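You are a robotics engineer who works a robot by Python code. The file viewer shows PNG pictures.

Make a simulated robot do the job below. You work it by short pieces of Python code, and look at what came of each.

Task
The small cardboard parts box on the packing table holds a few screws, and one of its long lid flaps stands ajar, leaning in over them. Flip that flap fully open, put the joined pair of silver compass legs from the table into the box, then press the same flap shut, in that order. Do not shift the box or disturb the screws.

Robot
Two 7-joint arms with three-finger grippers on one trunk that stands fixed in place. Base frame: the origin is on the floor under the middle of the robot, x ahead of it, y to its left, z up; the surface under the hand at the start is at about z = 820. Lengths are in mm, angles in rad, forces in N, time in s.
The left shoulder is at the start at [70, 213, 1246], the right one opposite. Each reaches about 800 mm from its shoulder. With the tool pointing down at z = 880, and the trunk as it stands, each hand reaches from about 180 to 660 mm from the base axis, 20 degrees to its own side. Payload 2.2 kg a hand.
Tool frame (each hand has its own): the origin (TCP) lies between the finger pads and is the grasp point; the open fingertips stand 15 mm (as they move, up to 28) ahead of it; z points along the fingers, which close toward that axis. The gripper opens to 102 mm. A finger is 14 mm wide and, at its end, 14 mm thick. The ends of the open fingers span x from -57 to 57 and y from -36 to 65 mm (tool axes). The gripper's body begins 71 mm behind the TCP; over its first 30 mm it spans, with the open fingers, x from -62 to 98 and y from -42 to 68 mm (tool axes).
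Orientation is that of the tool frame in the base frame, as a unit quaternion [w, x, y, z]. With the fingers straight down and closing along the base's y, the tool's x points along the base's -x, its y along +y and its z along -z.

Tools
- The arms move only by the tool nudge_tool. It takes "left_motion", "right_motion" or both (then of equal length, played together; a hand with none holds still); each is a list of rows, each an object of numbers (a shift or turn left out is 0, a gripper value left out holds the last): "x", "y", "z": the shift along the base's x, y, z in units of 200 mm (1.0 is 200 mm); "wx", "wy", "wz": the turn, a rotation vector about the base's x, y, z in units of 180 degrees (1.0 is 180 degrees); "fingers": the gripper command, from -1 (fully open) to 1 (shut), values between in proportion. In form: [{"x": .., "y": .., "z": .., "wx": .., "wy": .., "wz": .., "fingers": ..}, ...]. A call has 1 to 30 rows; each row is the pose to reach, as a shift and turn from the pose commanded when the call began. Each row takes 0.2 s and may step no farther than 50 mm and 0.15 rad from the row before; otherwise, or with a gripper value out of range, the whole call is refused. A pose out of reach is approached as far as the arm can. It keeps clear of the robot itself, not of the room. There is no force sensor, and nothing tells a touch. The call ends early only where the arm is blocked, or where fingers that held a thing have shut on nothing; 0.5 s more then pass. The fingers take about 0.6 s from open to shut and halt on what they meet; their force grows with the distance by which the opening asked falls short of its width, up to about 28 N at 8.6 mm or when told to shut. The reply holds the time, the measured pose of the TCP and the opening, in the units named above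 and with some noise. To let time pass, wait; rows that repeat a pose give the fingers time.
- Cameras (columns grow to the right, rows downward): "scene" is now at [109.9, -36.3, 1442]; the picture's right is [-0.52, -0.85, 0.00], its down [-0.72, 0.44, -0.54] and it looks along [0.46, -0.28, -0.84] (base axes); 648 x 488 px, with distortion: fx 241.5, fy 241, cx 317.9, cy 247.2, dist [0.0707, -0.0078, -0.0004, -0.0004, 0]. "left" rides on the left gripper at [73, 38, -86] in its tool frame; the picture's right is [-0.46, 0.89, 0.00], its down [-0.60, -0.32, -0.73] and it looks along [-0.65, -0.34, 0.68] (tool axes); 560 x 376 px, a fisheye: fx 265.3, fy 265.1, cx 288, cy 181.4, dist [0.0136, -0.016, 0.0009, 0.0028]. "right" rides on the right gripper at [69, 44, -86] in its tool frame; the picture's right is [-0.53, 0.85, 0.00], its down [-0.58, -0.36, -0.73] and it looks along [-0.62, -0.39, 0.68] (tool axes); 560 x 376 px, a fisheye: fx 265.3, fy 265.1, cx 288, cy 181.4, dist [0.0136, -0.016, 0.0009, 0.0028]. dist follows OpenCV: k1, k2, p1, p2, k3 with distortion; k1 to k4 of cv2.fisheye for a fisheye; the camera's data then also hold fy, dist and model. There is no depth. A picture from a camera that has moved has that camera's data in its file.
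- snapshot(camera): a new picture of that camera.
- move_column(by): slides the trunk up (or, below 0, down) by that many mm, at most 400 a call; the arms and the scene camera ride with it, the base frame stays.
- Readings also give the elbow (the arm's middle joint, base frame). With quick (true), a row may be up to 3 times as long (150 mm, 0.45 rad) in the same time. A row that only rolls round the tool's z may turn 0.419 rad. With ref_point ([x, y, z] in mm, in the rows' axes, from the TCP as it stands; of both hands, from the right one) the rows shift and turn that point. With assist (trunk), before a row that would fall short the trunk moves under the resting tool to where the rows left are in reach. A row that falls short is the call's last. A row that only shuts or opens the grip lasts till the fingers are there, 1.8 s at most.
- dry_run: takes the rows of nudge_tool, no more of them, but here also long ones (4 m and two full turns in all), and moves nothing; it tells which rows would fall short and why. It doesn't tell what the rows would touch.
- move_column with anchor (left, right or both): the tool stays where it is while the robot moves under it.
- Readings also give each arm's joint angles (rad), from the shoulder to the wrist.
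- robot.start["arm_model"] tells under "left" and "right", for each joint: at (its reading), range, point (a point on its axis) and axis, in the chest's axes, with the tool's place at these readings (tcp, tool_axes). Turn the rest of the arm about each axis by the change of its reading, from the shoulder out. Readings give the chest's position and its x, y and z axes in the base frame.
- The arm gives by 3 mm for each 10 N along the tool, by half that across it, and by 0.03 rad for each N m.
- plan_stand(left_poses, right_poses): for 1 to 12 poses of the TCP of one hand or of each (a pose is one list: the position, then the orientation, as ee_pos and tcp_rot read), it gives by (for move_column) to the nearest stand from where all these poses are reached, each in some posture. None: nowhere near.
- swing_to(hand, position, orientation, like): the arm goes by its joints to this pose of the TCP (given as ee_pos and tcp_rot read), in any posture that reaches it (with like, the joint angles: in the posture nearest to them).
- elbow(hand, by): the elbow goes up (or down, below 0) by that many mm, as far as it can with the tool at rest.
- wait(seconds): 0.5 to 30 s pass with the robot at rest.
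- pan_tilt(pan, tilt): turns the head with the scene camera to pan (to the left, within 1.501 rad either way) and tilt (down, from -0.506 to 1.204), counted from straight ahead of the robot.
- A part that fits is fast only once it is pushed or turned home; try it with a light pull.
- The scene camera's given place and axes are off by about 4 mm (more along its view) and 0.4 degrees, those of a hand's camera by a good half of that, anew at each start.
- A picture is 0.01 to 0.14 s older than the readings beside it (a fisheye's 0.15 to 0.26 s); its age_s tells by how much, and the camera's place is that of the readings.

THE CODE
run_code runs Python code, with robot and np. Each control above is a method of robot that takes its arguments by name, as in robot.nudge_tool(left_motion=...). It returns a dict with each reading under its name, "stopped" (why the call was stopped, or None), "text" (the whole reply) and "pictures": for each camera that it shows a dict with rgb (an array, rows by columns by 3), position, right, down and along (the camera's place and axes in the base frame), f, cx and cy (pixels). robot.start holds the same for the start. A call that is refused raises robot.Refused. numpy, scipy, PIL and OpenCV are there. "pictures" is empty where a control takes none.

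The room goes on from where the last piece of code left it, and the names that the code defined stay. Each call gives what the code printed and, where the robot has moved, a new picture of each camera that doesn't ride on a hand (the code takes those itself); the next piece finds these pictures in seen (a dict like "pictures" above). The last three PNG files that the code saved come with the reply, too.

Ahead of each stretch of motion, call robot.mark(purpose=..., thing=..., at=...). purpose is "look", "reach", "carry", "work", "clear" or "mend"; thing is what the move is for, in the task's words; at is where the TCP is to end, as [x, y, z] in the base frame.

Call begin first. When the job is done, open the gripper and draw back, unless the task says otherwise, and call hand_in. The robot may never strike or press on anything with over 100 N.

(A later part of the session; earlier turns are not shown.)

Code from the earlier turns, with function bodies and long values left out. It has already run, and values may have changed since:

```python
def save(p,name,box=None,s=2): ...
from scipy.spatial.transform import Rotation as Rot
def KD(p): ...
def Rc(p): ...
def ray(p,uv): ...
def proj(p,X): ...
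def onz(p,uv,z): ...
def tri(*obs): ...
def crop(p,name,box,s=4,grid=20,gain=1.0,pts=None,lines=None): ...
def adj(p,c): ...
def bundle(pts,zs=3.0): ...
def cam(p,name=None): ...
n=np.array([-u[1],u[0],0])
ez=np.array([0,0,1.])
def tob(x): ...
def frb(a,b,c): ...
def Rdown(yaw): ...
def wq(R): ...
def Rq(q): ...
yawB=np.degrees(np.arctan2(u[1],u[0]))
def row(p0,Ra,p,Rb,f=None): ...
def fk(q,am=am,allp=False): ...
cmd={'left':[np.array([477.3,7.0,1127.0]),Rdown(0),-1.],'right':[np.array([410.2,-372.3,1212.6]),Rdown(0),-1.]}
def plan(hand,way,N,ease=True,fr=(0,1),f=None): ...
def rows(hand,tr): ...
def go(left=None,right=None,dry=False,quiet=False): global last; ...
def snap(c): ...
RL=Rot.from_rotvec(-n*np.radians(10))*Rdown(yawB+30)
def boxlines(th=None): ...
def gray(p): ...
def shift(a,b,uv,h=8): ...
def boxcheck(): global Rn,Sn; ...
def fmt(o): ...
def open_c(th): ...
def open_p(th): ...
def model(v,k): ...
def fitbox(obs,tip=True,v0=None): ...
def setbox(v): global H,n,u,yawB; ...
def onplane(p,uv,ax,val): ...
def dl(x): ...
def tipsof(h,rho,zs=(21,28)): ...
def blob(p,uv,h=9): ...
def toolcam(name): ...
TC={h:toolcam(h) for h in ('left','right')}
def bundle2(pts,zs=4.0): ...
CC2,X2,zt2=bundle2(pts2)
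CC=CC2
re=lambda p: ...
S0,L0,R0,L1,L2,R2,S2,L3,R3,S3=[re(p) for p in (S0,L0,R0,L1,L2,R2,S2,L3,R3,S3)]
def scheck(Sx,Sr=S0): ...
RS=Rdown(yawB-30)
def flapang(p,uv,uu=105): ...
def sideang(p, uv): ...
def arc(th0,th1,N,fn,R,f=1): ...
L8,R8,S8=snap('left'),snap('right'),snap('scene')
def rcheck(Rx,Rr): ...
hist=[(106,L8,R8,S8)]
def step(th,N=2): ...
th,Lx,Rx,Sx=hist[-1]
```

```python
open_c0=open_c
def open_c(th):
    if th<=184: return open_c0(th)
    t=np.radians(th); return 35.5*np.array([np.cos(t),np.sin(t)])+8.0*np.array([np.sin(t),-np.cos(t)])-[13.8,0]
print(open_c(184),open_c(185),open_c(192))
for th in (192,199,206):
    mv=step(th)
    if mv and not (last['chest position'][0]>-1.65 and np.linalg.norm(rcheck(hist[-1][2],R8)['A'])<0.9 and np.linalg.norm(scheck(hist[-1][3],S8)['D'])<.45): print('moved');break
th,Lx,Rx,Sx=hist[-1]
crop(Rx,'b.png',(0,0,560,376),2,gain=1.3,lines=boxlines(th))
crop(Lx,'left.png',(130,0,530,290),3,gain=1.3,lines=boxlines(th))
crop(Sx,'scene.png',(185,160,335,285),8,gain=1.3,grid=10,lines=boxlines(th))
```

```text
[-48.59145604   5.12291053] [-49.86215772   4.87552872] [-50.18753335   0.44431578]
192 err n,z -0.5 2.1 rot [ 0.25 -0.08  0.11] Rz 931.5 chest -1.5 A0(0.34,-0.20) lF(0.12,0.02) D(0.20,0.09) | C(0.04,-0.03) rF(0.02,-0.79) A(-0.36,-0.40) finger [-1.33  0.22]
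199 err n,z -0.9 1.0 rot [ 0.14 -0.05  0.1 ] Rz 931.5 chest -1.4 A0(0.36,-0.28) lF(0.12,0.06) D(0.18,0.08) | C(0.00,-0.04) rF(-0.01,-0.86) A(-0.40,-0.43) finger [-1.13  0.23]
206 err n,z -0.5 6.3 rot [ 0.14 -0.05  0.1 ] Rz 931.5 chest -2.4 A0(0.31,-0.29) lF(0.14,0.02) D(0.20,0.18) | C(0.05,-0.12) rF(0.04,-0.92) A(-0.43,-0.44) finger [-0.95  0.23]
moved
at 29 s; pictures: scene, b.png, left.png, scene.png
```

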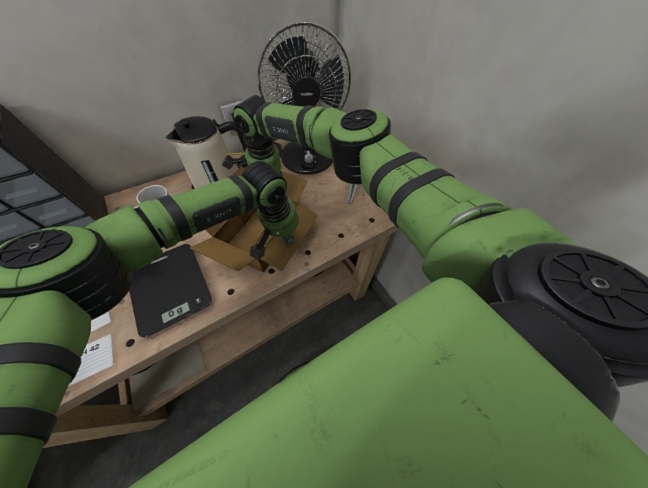

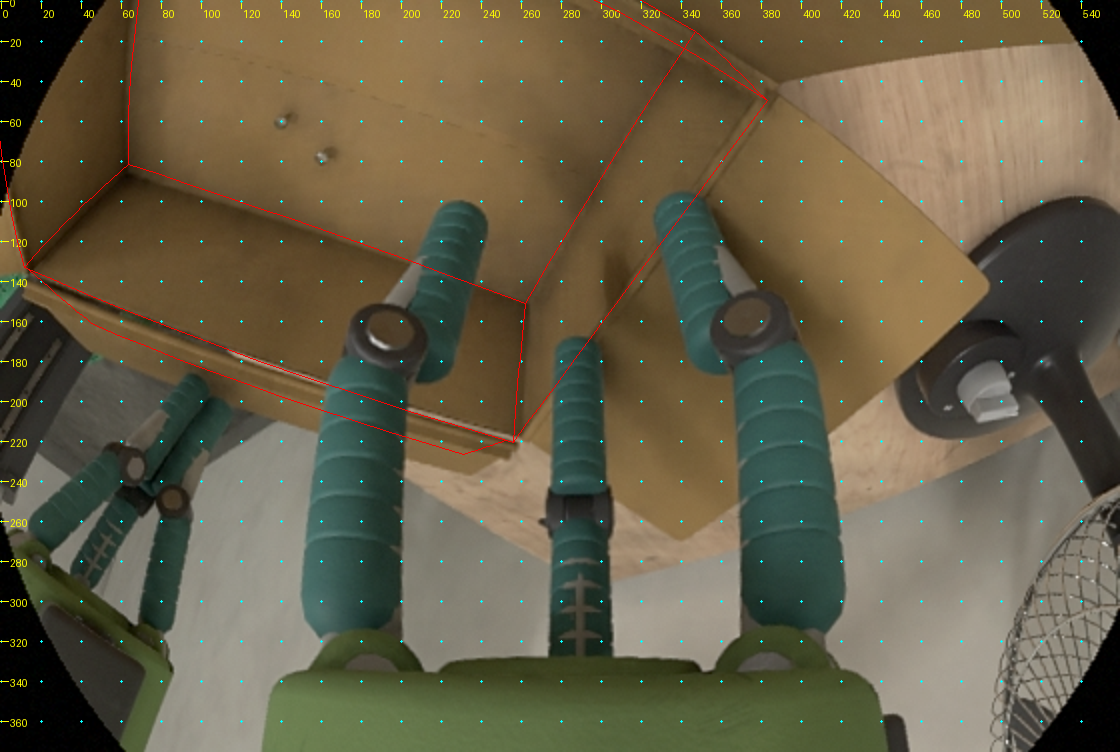

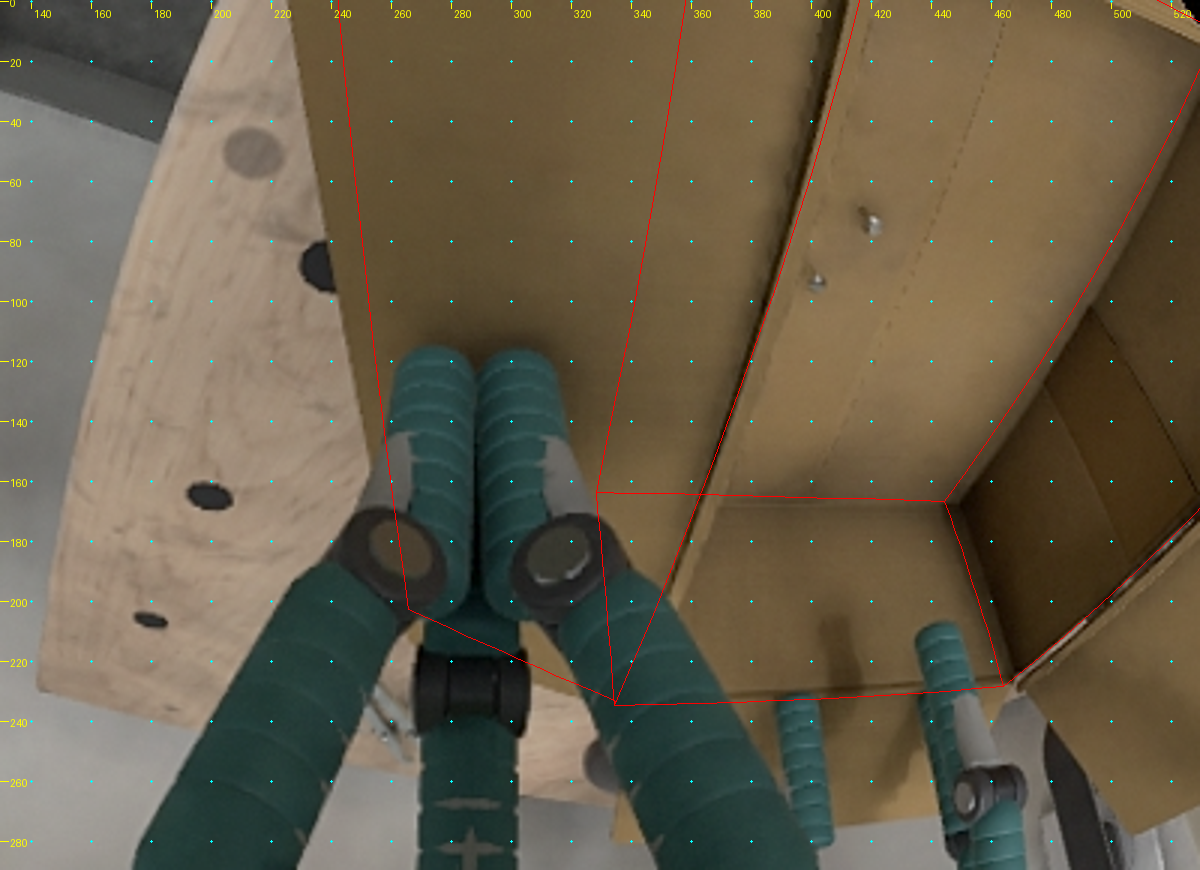

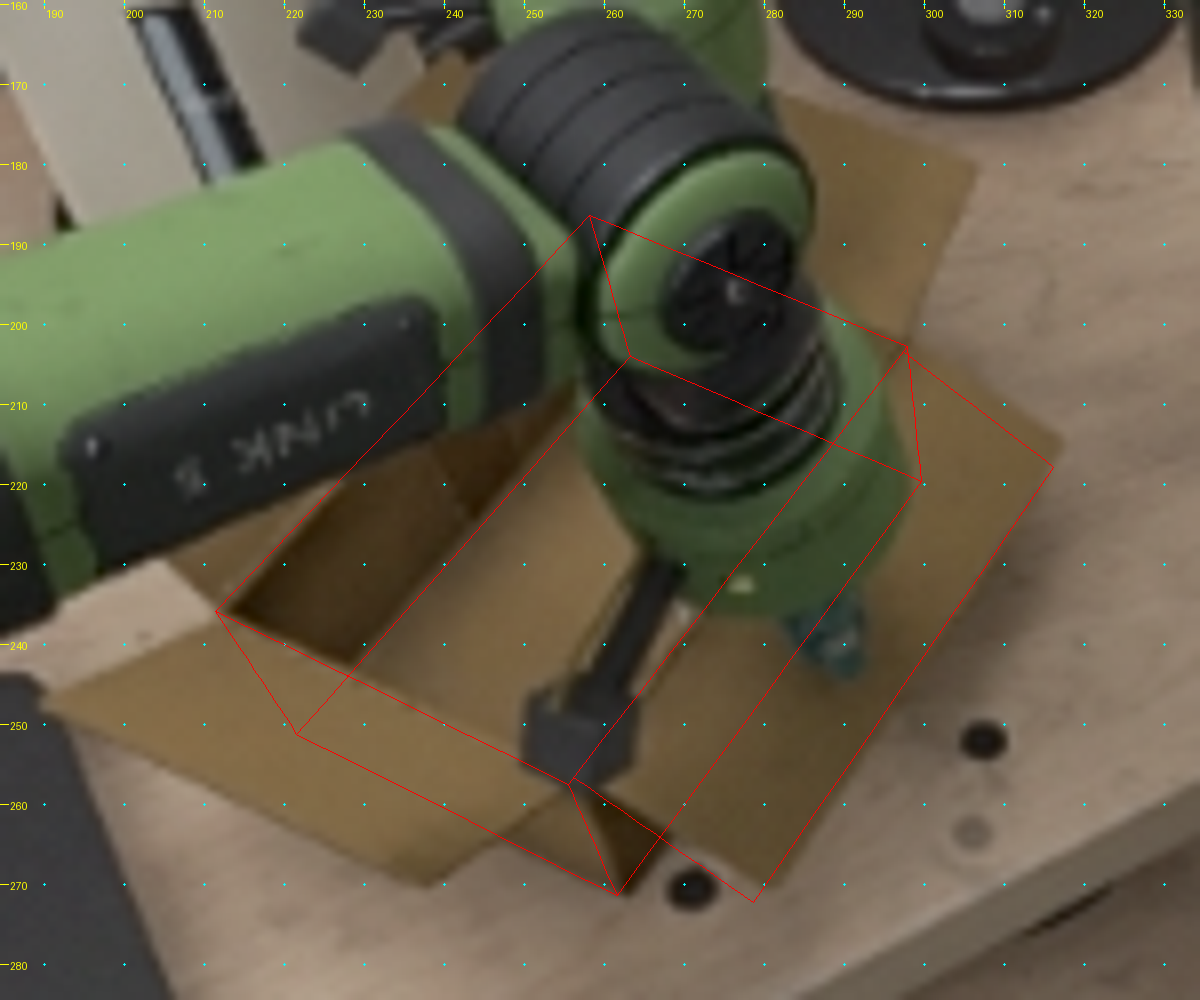

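```python
RW=Rdown(yawB+30); pW=frb(-190,100,248)
RC=Rdown(-45); pC=np.array([578,-455,1067.])
pl=cmd['left'][0]; pr=cmd['right'][0]
trl=plan('left',[(pl+[0,0,50],RL),(pW,RW)],20,f=0.35,fr=(.3,.9))
trr=[tuple(cmd['right'])]*3+plan('right',[(pr+[0,0,55],RS),(pC,RC)],17,f=-0.1,fr=(.4,.9))
print([tob(t[0]).round() for t in trr[:9]])
robot.mark(purpose='reach',thing='joined pair of silver compass legs',at=[580.,-458.,848.])
r=go(left=trl,right=trr)
L9,R9,S9=snap('left'),snap('right'),snap('scene')
print(r['text'])
save(L9,'left.png');save(R9,'right.png')
crop(S9,'scene.png',(180,155,330,280),8,grid=10,gain=1.4)
```

```text
[array([91., 85., 24.]), array([91., 85., 24.]), array([91., 85., 24.]), array([91., 85., 34.]), array([91., 85., 49.]), array([91., 85., 67.]), array([91., 85., 81.]), array([93., 83., 92.]), array([ 98.,  79., 104.])]
left pos [498.1, 66.8, 1149.2] err [ 0.4  1.3 -1.1] rot err [-0.39 -0.13  0.13] w 30.9 chest [0.2, 0.1, 1246.0] stopped None t 33.9
right pos [576.0, -454.3, 1068.1] err [-2.   0.7  1.1] rot err [-0.06  0.15 -0.39] w 54.0 chest [0.2, 0.1, 1246.0] stopped None t 33.9
clock: 33.9
left_ee_pos: [498.1, 66.8, 1149.2]
left_tcp_rot: [0.002, 0.252, 0.968, -0.003]
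left_width: 30.9
left_joint angles: [1.777, 0.387, -1.478, 1.48, -1.391, 1.749, -2.532]
left_elbow: [352.9, 301.5, 1305.7]
right_ee_pos: [576.0, -454.3, 1068.1]
right_tcp_rot: [-0.001, 0.386, 0.923, -0.001]
right_width: 54.0
right_joint angles: [1.681, 0.789, -1.679, 0.726, -1.497, 1.611, -2.419]
right_elbow: [303.2, -407.5, 1270.3]
left joints allow a turn about the tool's z of: [0.349, -5.934]
right joints allow a turn about the tool's z of: [5.411, -0.524]
trunk travel left (down, up): [-783.0, 157.0]
chest position: [0.2, 0.1, 1246.0]
chest axes: [[1.0, 0.0, 0.0], [0.0, 1.0, 0.0], [0.0, 0.0, 1.0]]
head pan, tilt: [-0.546, 1.004]
at 34 s; pictures: scene, left.png, right.png, scene.png
```

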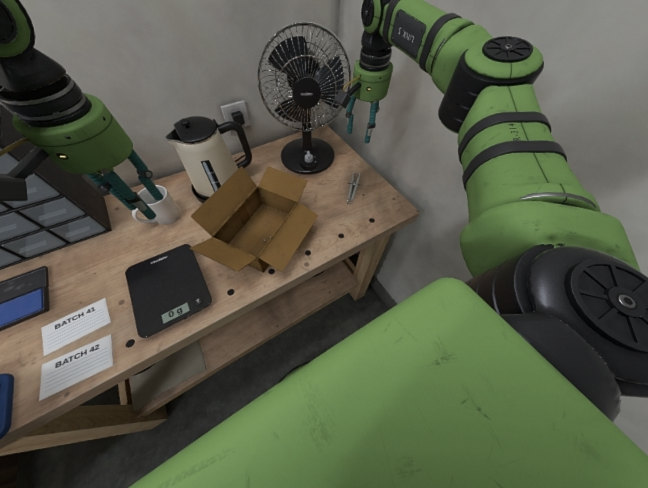

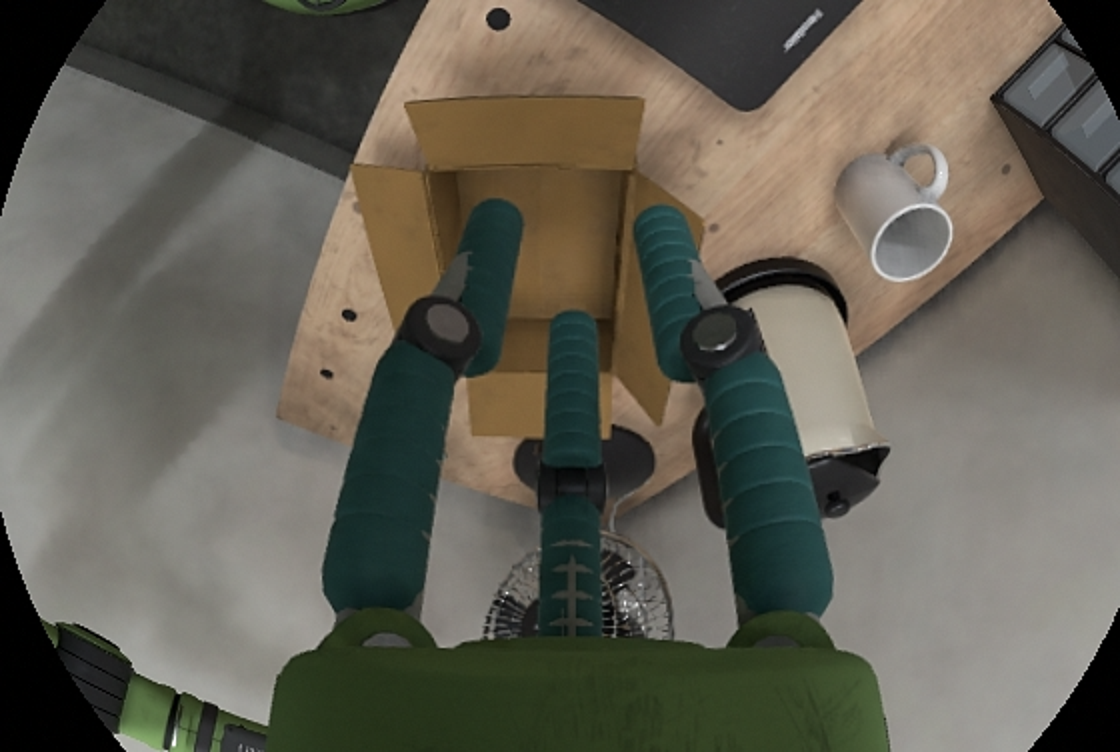

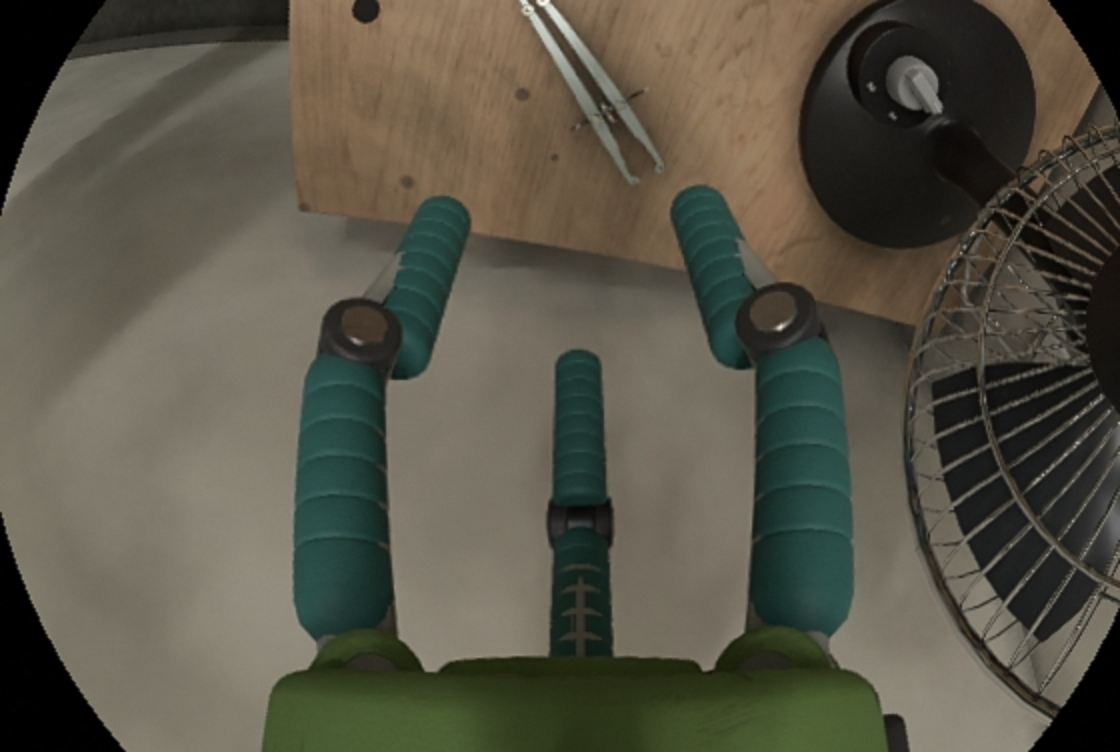

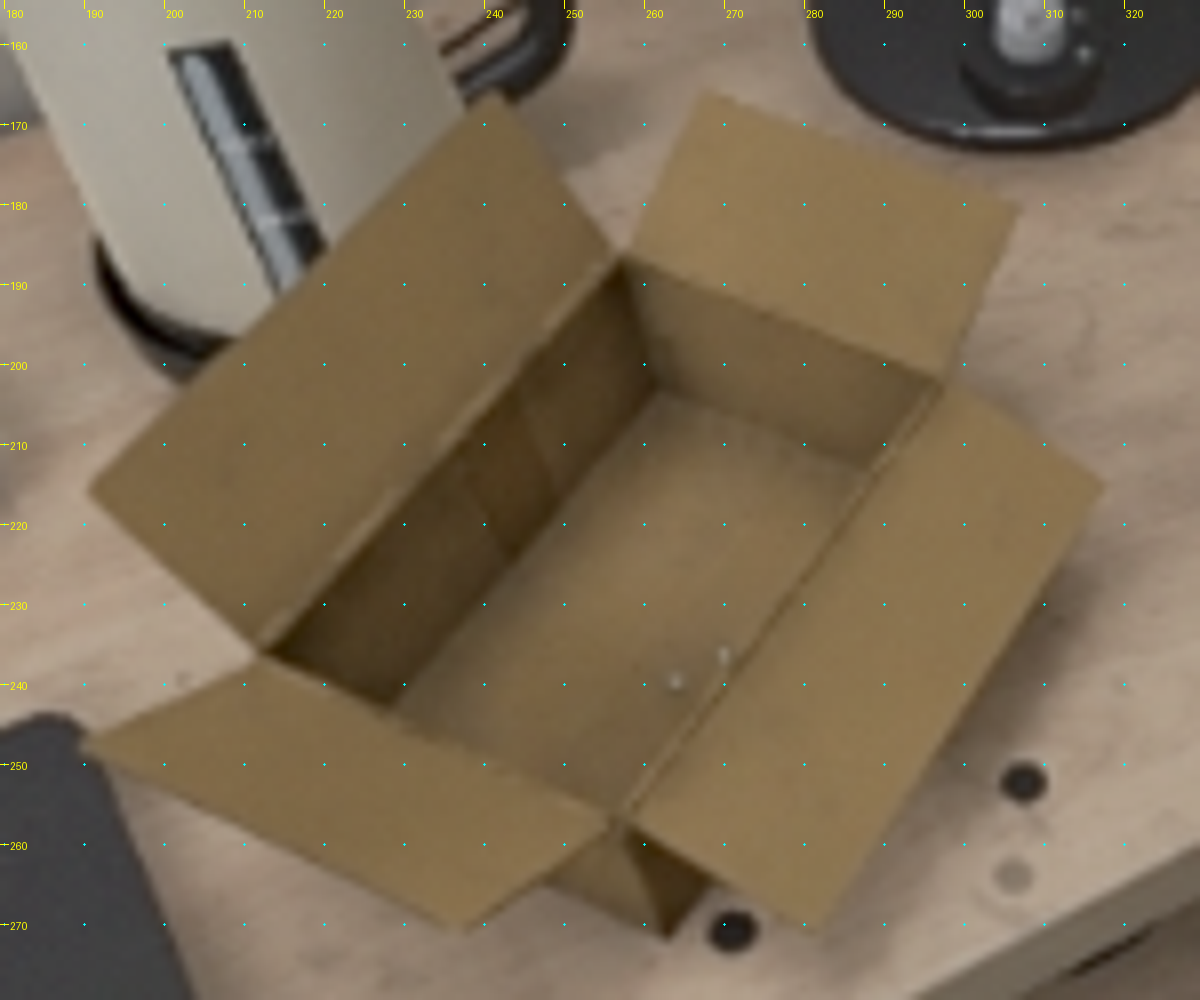

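```python
obs=[('A0',S9,(263,272.3)),('A',S9,(256.3,258.3)),('B',S9,(297.8,202.3)),('C',S9,(257.2,186.3)),('D',S9,(212,235.8)),('farL',S9,(190.2,215.8)),('farR',S9,(241.8,165.5)),('lflapF',S9,(188.5,248)),('lflapN',S9,(236.8,271.7)),
('lflapN',L9,(202,51)),('lflapF',L9,(321.8,48.8)),('farR',L9,(330.3,212.3))]
v9=fitbox(obs,False); vb=list(v9[:3]); setbox(vb)
print('flap corner',tob(tri((S9,(281.5,271.3)),(L9,(176,82)))[0]))
r=robot.move_column(by=-150); last=r; print(r['text'])
for h in cmd: cmd[h][0]=cmd[h][0]+[0,0,-150]
L10,R10,S10=snap('left'),snap('right'),snap('scene')
crop(R9,'a.png',(235,0,355,110),8,grid=10)
crop(R10,'right.png',(170,0,410,230),5,grid=20)
save(L10,'left.png')
```

```text
du,dn,yaw,dflap,tip [ 1.42 -8.96  3.59  0.  ] rms 0.86
[('A0', 0.7), ('A', 1.1), ('B', 0.1), ('C', 0.7), ('D', 0.7), ('farL', 0.7), ('farR', 1.2), ('lflapF', 0.6), ('lflapN', 0.8), ('lflapN', 3.0), ('lflapF', 0.7), ('farR', 1.7)]
flap corner [-103.62247163  -67.63631849  -24.75421969]
clock: 36.2
left_ee_pos: [498.9, 66.8, 1001.7]
left_tcp_rot: [0.002, 0.252, 0.968, -0.003]
left_width: 30.9
left_joint angles: [1.784, 0.386, -1.485, 1.478, -1.386, 1.744, -2.534]
left_elbow: [354.4, 296.3, 1156.3]
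right_ee_pos: [576.8, -455.7, 918.9]
right_tcp_rot: [0.0, 0.386, 0.923, 0.0]
right_width: 54.0
right_joint angles: [1.688, 0.787, -1.696, 0.721, -1.485, 1.606, -2.421]
right_elbow: [301.8, -408.3, 1116.8]
trunk travel left (down, up): [-633.0, 307.0]
chest position: [0.2, 0.1, 1097.1]
chest axes: [[1.0, 0.0, 0.0004], [0.0, 1.0, -0.0001], [-0.0004, 0.0001, 1.0]]
head pan, tilt: [-0.546, 1.004]
at 36 s; pictures: scene, a.png, right.png, left.png
```

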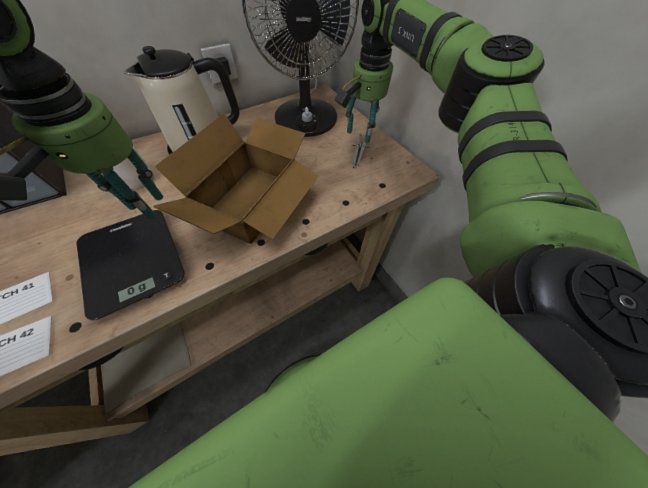

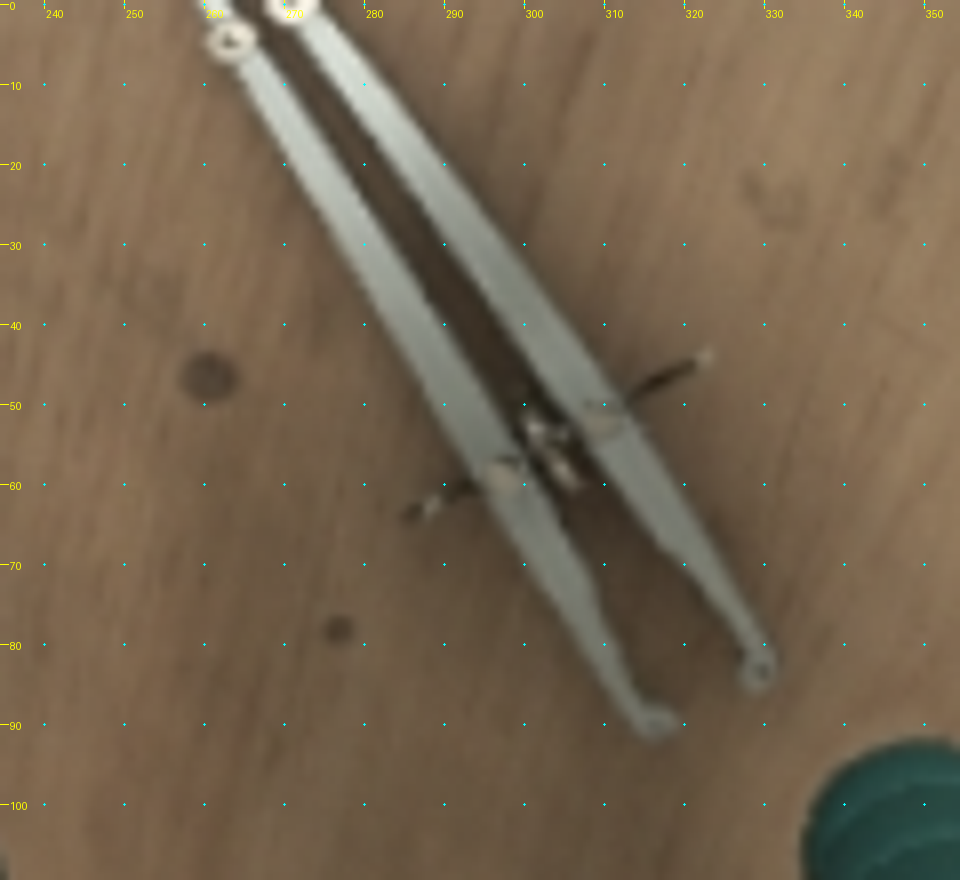

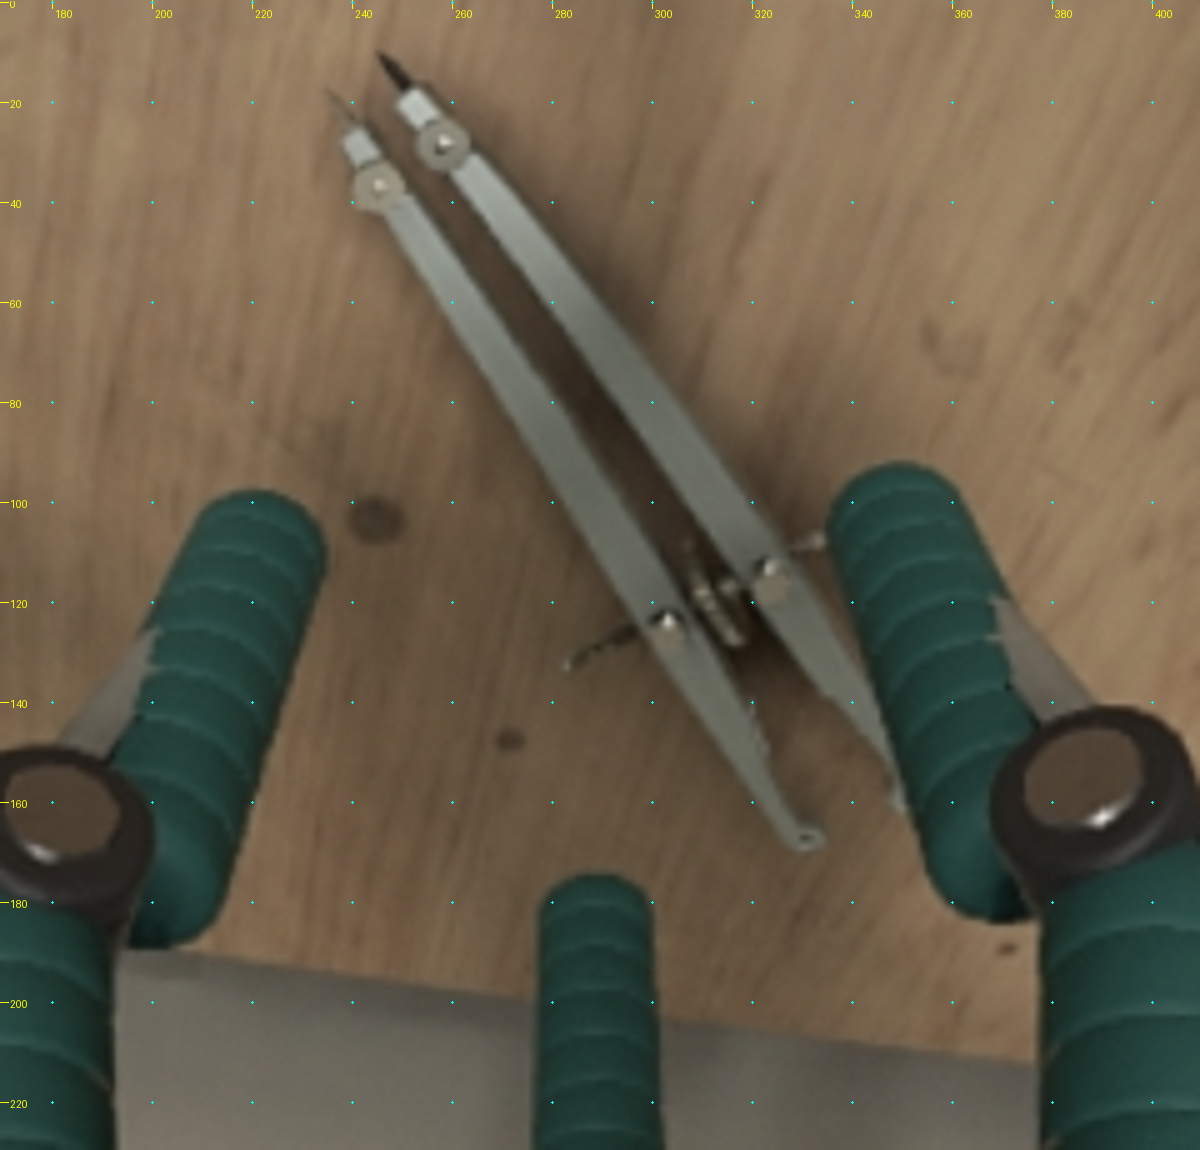

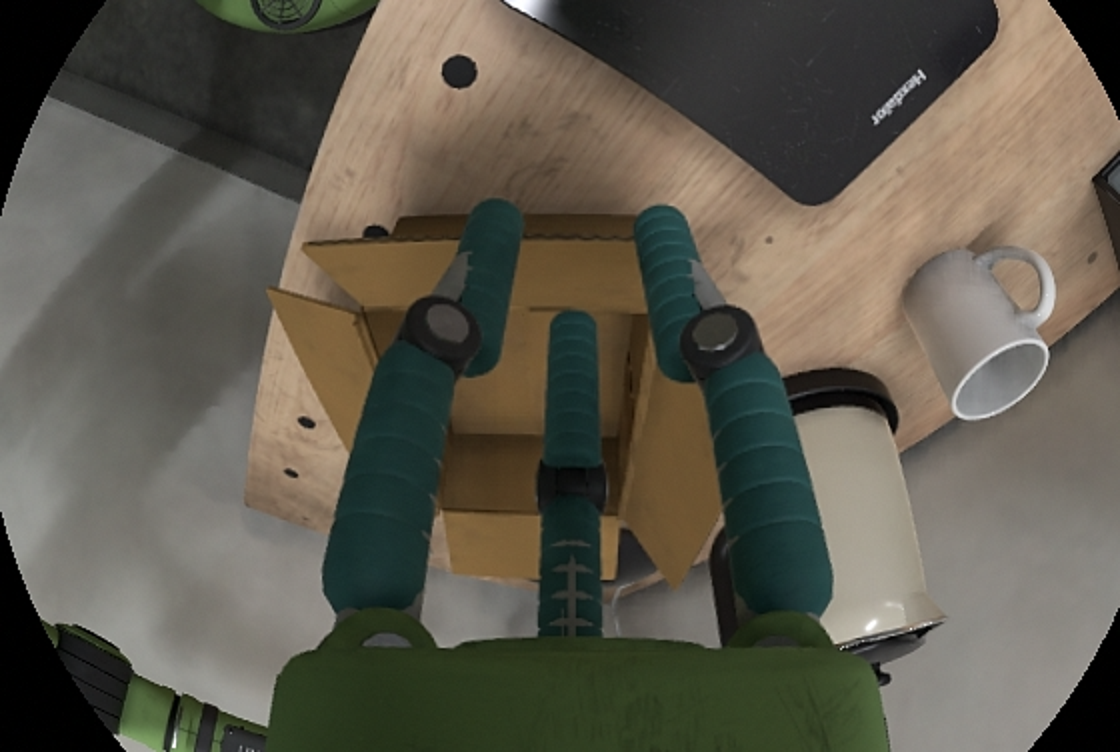

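```python
zt=819.3
for p,l in ((R10,[('knot3',(244.5,103.3)),('knot4',(271.5,147.5)),('knot5',(371,189.3))]),(R9,[('knot3',(260.5,46.5)),('knot4',(276.7,78.2))])):
    for k,uv in l: print(k,(onz(p,uv,zt)-X2[k]).round(1))
print('knot3',tri((R10,(244.5,103.3)),(R9,(260.5,46.5)),(R0,(276.3,96.7))),tri((R10,(244.5,103.3)),(R9,(260.5,46.5))))
print('knot4',tri((R10,(271.5,147.5)),(R9,(276.7,78.2)),(R0,(267.7,115.8))),tri((R10,(271.5,147.5)),(R9,(276.7,78.2))))
cp={'nut1':[(R10,(245.3,36.7)),(R9,(263.3,4.5)),(R0,(299.5,82.5))],'nut2':[(R10,(258.3,28.3)),(R9,(271,-0.5)),(R0,(304.3,83.5))],
'piv1':[(R10,(303,125)),(R9,(297.3,58.5)),(R0,(287.3,116))],'piv2':[(R10,(324,115.7)),(R9,(309.5,52)),(R0,(296.5,117.7))],
'sp1':[(R10,(283,132.5)),(R9,(286,63.7)),(R0,(279,114.3))],'sp2':[(R10,(333.5,107.5)),(R9,(322.5,44)),(R0,(303.7,119))],
'eye1':[(R10,(330.5,167)),(R9,(316.3,89.5)),(R0,(281.7,137))]}
CP={}
for k,v in cp.items(): CP[k],e=tri(*v); print(k,CP[k],e,tri(*v[:2])[0])
crop(S10,'a.png',(335,125,385,175),16,grid=10)
crop(L1,'b.png',(175,160,235,215),14,grid=10)
crop(hist[-1][1],'c.png',(235,205,285,260),14,grid=10)
```

```text
knot3 [-1.   1.5 -0. ]
knot4 [-0.6  1.8 -0. ]
knot5 [ 0.4  1.1 -0. ]
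knot3 [-0.9 -0.7 -0. ]
knot4 [-0.6 -0.5 -0. ]
knot3 (array([ 548.7, -487.3,  819.5]), [1.2, 0.9, 0.7]) (array([ 548.1, -491. ,  811.1]), [0.2, 0.2])
knot4 (array([ 577.9, -529.1,  818.2]), [1.0, 0.7, 0.7]) (array([ 577.9, -532.1,  813.2]), [0.2, 0.2])
nut1 [ 542.7 -429.9  828.2] [1.1, 1.4, 0.5] [ 541.3 -434.1  811. ]
nut2 [ 550.1 -422.9  826.8] [1.0, 0.9, 0.3] [ 549.4 -426.   811.2]
piv1 [ 597.1 -492.   827.2] [0.2, 0.5, 0.5] [ 597.3 -492.8  826. ]
piv2 [ 609.6 -477.9  830. ] [0.6, 1.4, 1.3] [ 610.3 -479.8  827.4]
sp1 [ 584.  -503.4  826.6] [0.8, 0.7, 0.6] [ 583.9 -503.   826.7]
sp2 [ 617.3 -464.7  834.7] [4.1, 3.9, 0.7] [ 617.8 -465.8  833. ]
eye1 [ 632.  -528.1  832.9] [1.1, 0.8, 1.6] [ 632.  -528.7  830.8]
at 36 s; pictures: a.png, b.png, c.png
```

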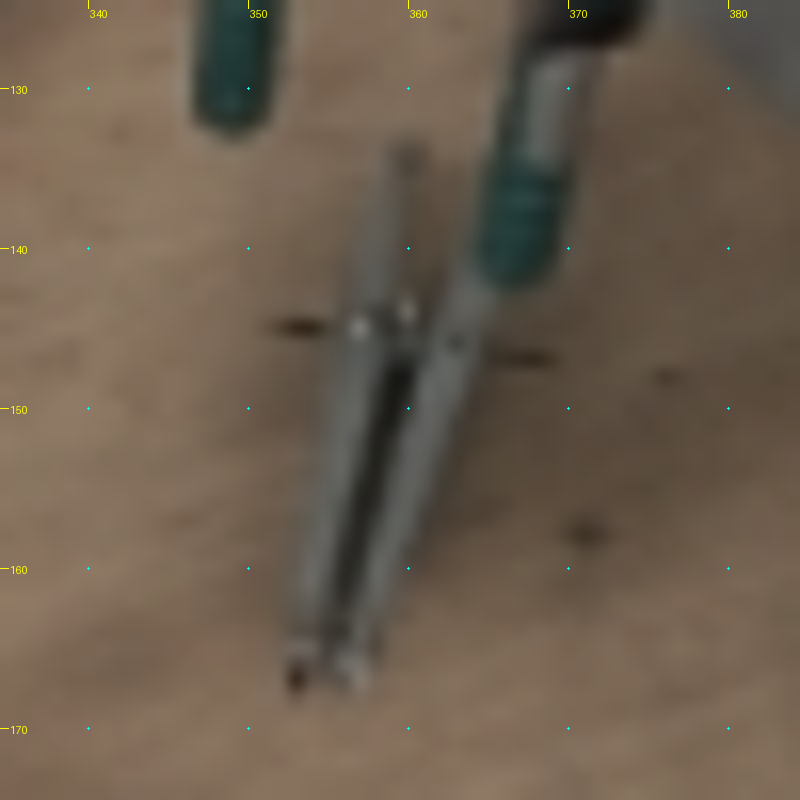

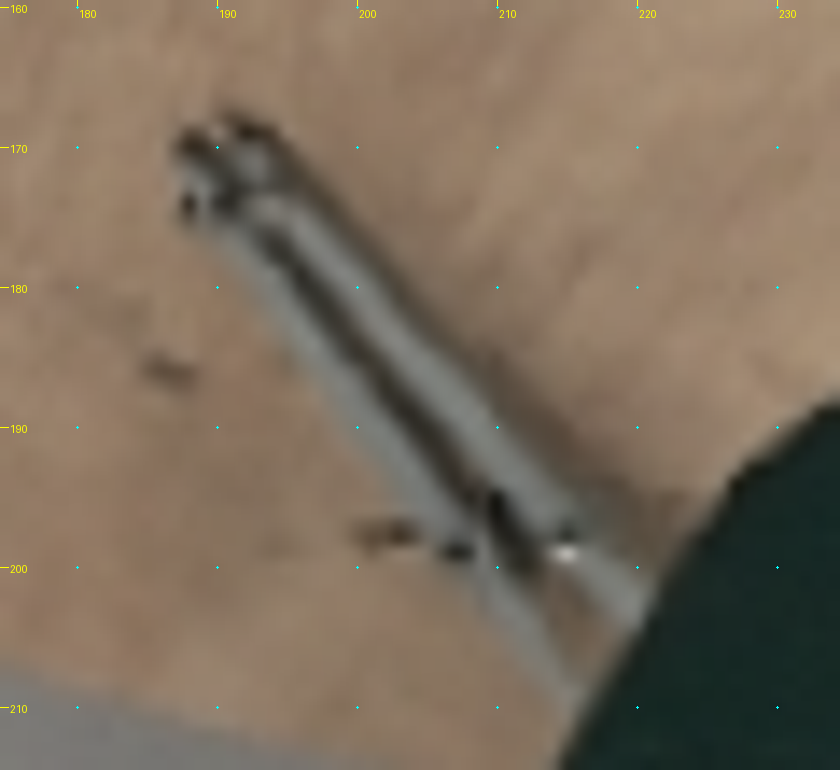

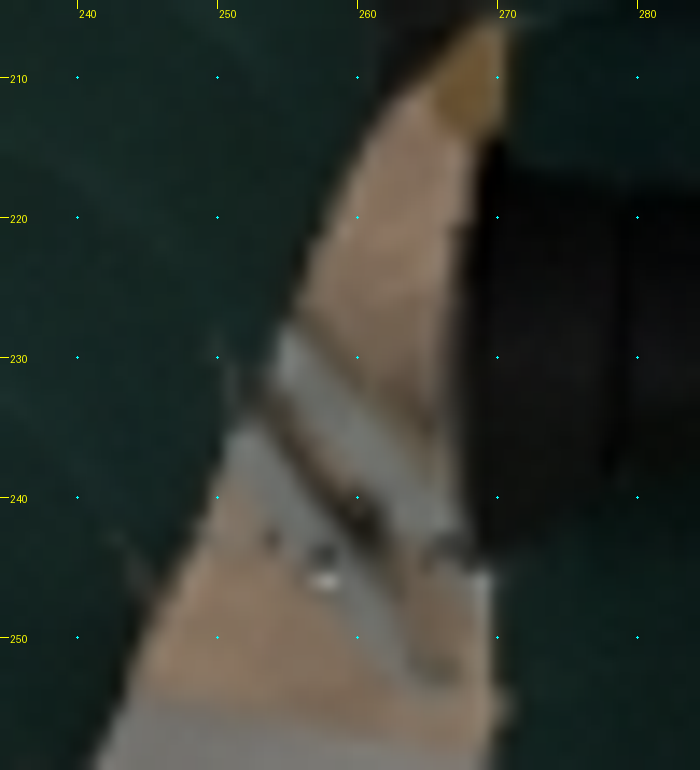

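```python
e1a,e1b=onz(R10,(246.3,43),825),onz(R10,(295,121),829.5); e2a,e2b=onz(R10,(266,30),823),onz(R10,(327,108),827.5)
sp=(onz(R10,(283,132.5),827)+onz(R10,(333.5,107.5),829))/2
ca=e1b-e1a; ca[2]=0; ca/=np.linalg.norm(ca); cn=np.array([-ca[1],ca[0],0]); yawC=np.degrees(np.arctan2(ca[1],ca[0]))
O=e1b+ca*((onz(R10,(290,128.8),827)-e1b)@ca); O[2]=zt
toc=lambda x:np.array([(x-O)@ca,(x-O)@cn,x[2]-zt]).round(1)
print(yawC,O,[toc(x) for x in (e1a,e1b,e2a,e2b,sp,onz(R10,(283,132.5),827),onz(R10,(333.5,107.5),829),onz(R10,(245,10),821),onz(R10,(235,17),821),onz(R10,(332,169),832))])
RC=Rot.from_rotvec(-cn*np.radians(1.5))*Rdown(yawC); zC=RC.as_matrix()[:,2]
def gp(s,y,h): return O+s*ca+y*cn+h*ez-28*zC
print(gp(-37.5,3.8,1),cmd['right'][0])
robot.mark(purpose='reach',thing='joined pair of silver compass legs',at=[float(a) for a in gp(-37.5,3.8,1)])
r=go(right=plan('right',[(gp(-37.5,3.8,15),RC)],6,f=0.02,fr=(0,.4)))
R11,S11=snap('right'),snap('scene')
def fcam(p,h):
    # hand camera placed by the measured TCP pose, consistent with the fingers
    t=adj(TC[h],CC[h]); Tp=np.array(last[h+'_ee_pos']);TR=Rq(last[h+'_tcp_rot']); q=dict(p); q['position']=Tp+TR.apply(t['position'])
    for k in ('right','down','along'): q[k]=TR.apply(t[k])
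    return q
def foot(h,rho,z):
    Tp=np.array(last[h+'_ee_pos']);TR=Rq(last[h+'_tcp_rot']); ls=[]
    for a in np.radians([90,210,330]):
        c=Tp+TR.apply([rho*np.cos(a),rho*np.sin(a),21]); c[2]=z
        q=[c+7*np.array([np.cos(b),np.sin(b),0]) for b in np.linspace(0,2*np.pi,17)]; ls+=list(zip(q[:-1],q[1:]))
    return ls
Q=fcam(R11,'right')
for k,h in (('knot3',11),('knot4',6)):
    uv=blob(R11,proj(R11,X2[k])[0],h); print(k,np.round(uv,1),(onz(R11,uv,zt)-X2[k]).round(1),(onz(Q,uv,zt)-X2[k]).round(1))
crop(Q,'right.png',(170,0,410,240),5,grid=20,lines=foot('right',r['right_width']/2+7.3,827))
```

```text
-49.50384296921202 [ 593.88168017 -492.97199657  819.3       ] [array([-77.4,  -0. ,   5.7]), array([-6.4, -0. , 10.2]), array([-78.3,  15.8,   3.7]), array([-4.7, 26.8,  8.2]), array([-1.6,  8.5,  8.7]), array([  0.6, -14.6,   7.7]), array([-3.8, 31.6,  9.7]), array([-97.5,  10.8,   1.7]), array([-96.8,   2.6,   1.7]), array([53.9,  6.8, 12.7])]
[ 571.94302067 -461.43005572  848.2904051 ] [ 578. -455.  917.]
right pos [571.8, -461.6, 861.8] err [-0.1 -0.2 -0.5] rot err [-0.07  0.27 -0.04] w 49.0 chest [0.7, 0.0, 1097.1] stopped None t 37.8
knot3 [245.9 140.2] [-0.2  1.3 -0. ] [ 1.   2.8 -0. ]
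knot4 [281.5 188.6] [-1.1 -0.7 -0. ] [-0.3  1.4 -0. ]
at 38 s; pictures: scene, right.png
```

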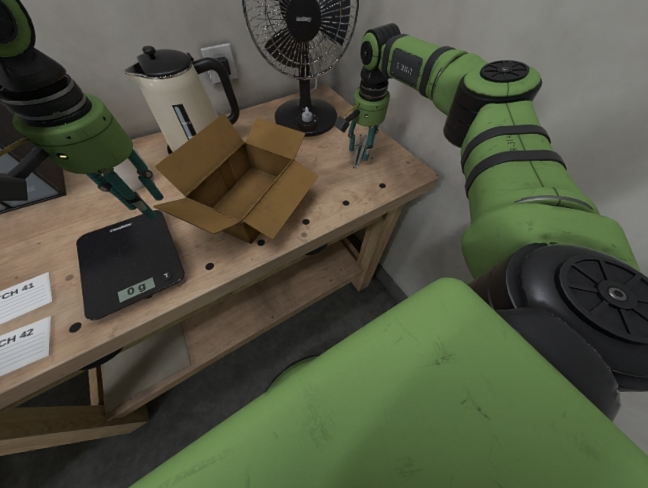

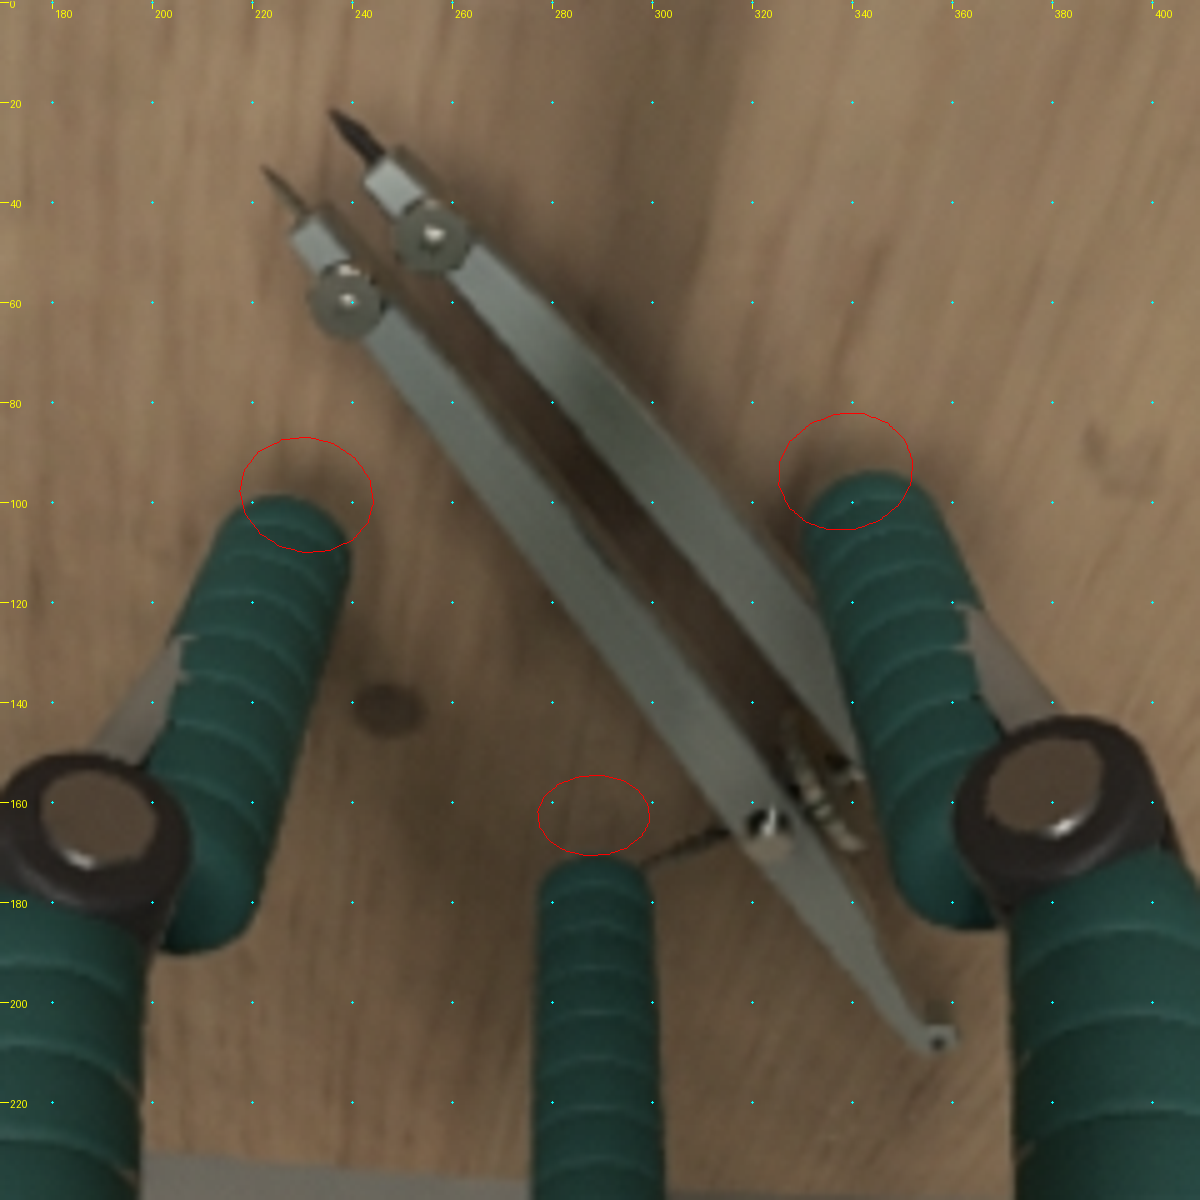

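```python
ea,eb=toc(onz(Q,(243,68),826)),toc(onz(Q,(314,162),829.7)); fa,fb=toc(onz(Q,(268,48),822)),toc(onz(Q,(332,120),824.5))
tipnow=toc(np.array(last['right_ee_pos'])+28*zC); print(ea,eb,fa,fb,tipnow)
yedge=(ea[1]+eb[1])/2-(tipnow[1]-3.8); yg=yedge+4.6; print(yg)
r=go(right=plan('right',[(gp(-37.5,yg,0.6),RC)],4))
R12=snap('right')
pg=cmd['right'][0]
if r['chest position'][0]<0.0: pg=pg+[0,0,0.8]
r=go(right=[(pg,RC,f) for f in (0.14,0.24,0.32,0.40,0.47)])
R13,S13=snap('right'),snap('scene')
crop(R12,'a.png',(170,0,410,240),4,grid=20)
crop(R13,'b.png',(170,0,410,240),4,grid=20)
crop(S13,'c.png',(335,125,385,175),14,grid=10)
```

```text
[-75.    3.1   6.7] [-4.5  2.5 10.4] [-75.7  17.8   2.7] [-23.1  24.5   5.2] [-37.5   3.6  14.5]
7.6
right pos [572.6, -458.1, 848.1] err [-2.2  0.9  0.2] rot err [-0.07  0.27 -0.04] w 49.0 chest [0.6, -0.1, 1097.1] stopped None t 39.0
right pos [572.8, -458.0, 848.1] err [-2.   1.   0.2] rot err [-0.07  0.27 -0.04] w 29.7 chest [0.6, 0.0, 1097.1] stopped None t 40.3
at 40 s; pictures: scene, a.png, b.png, c.png
```

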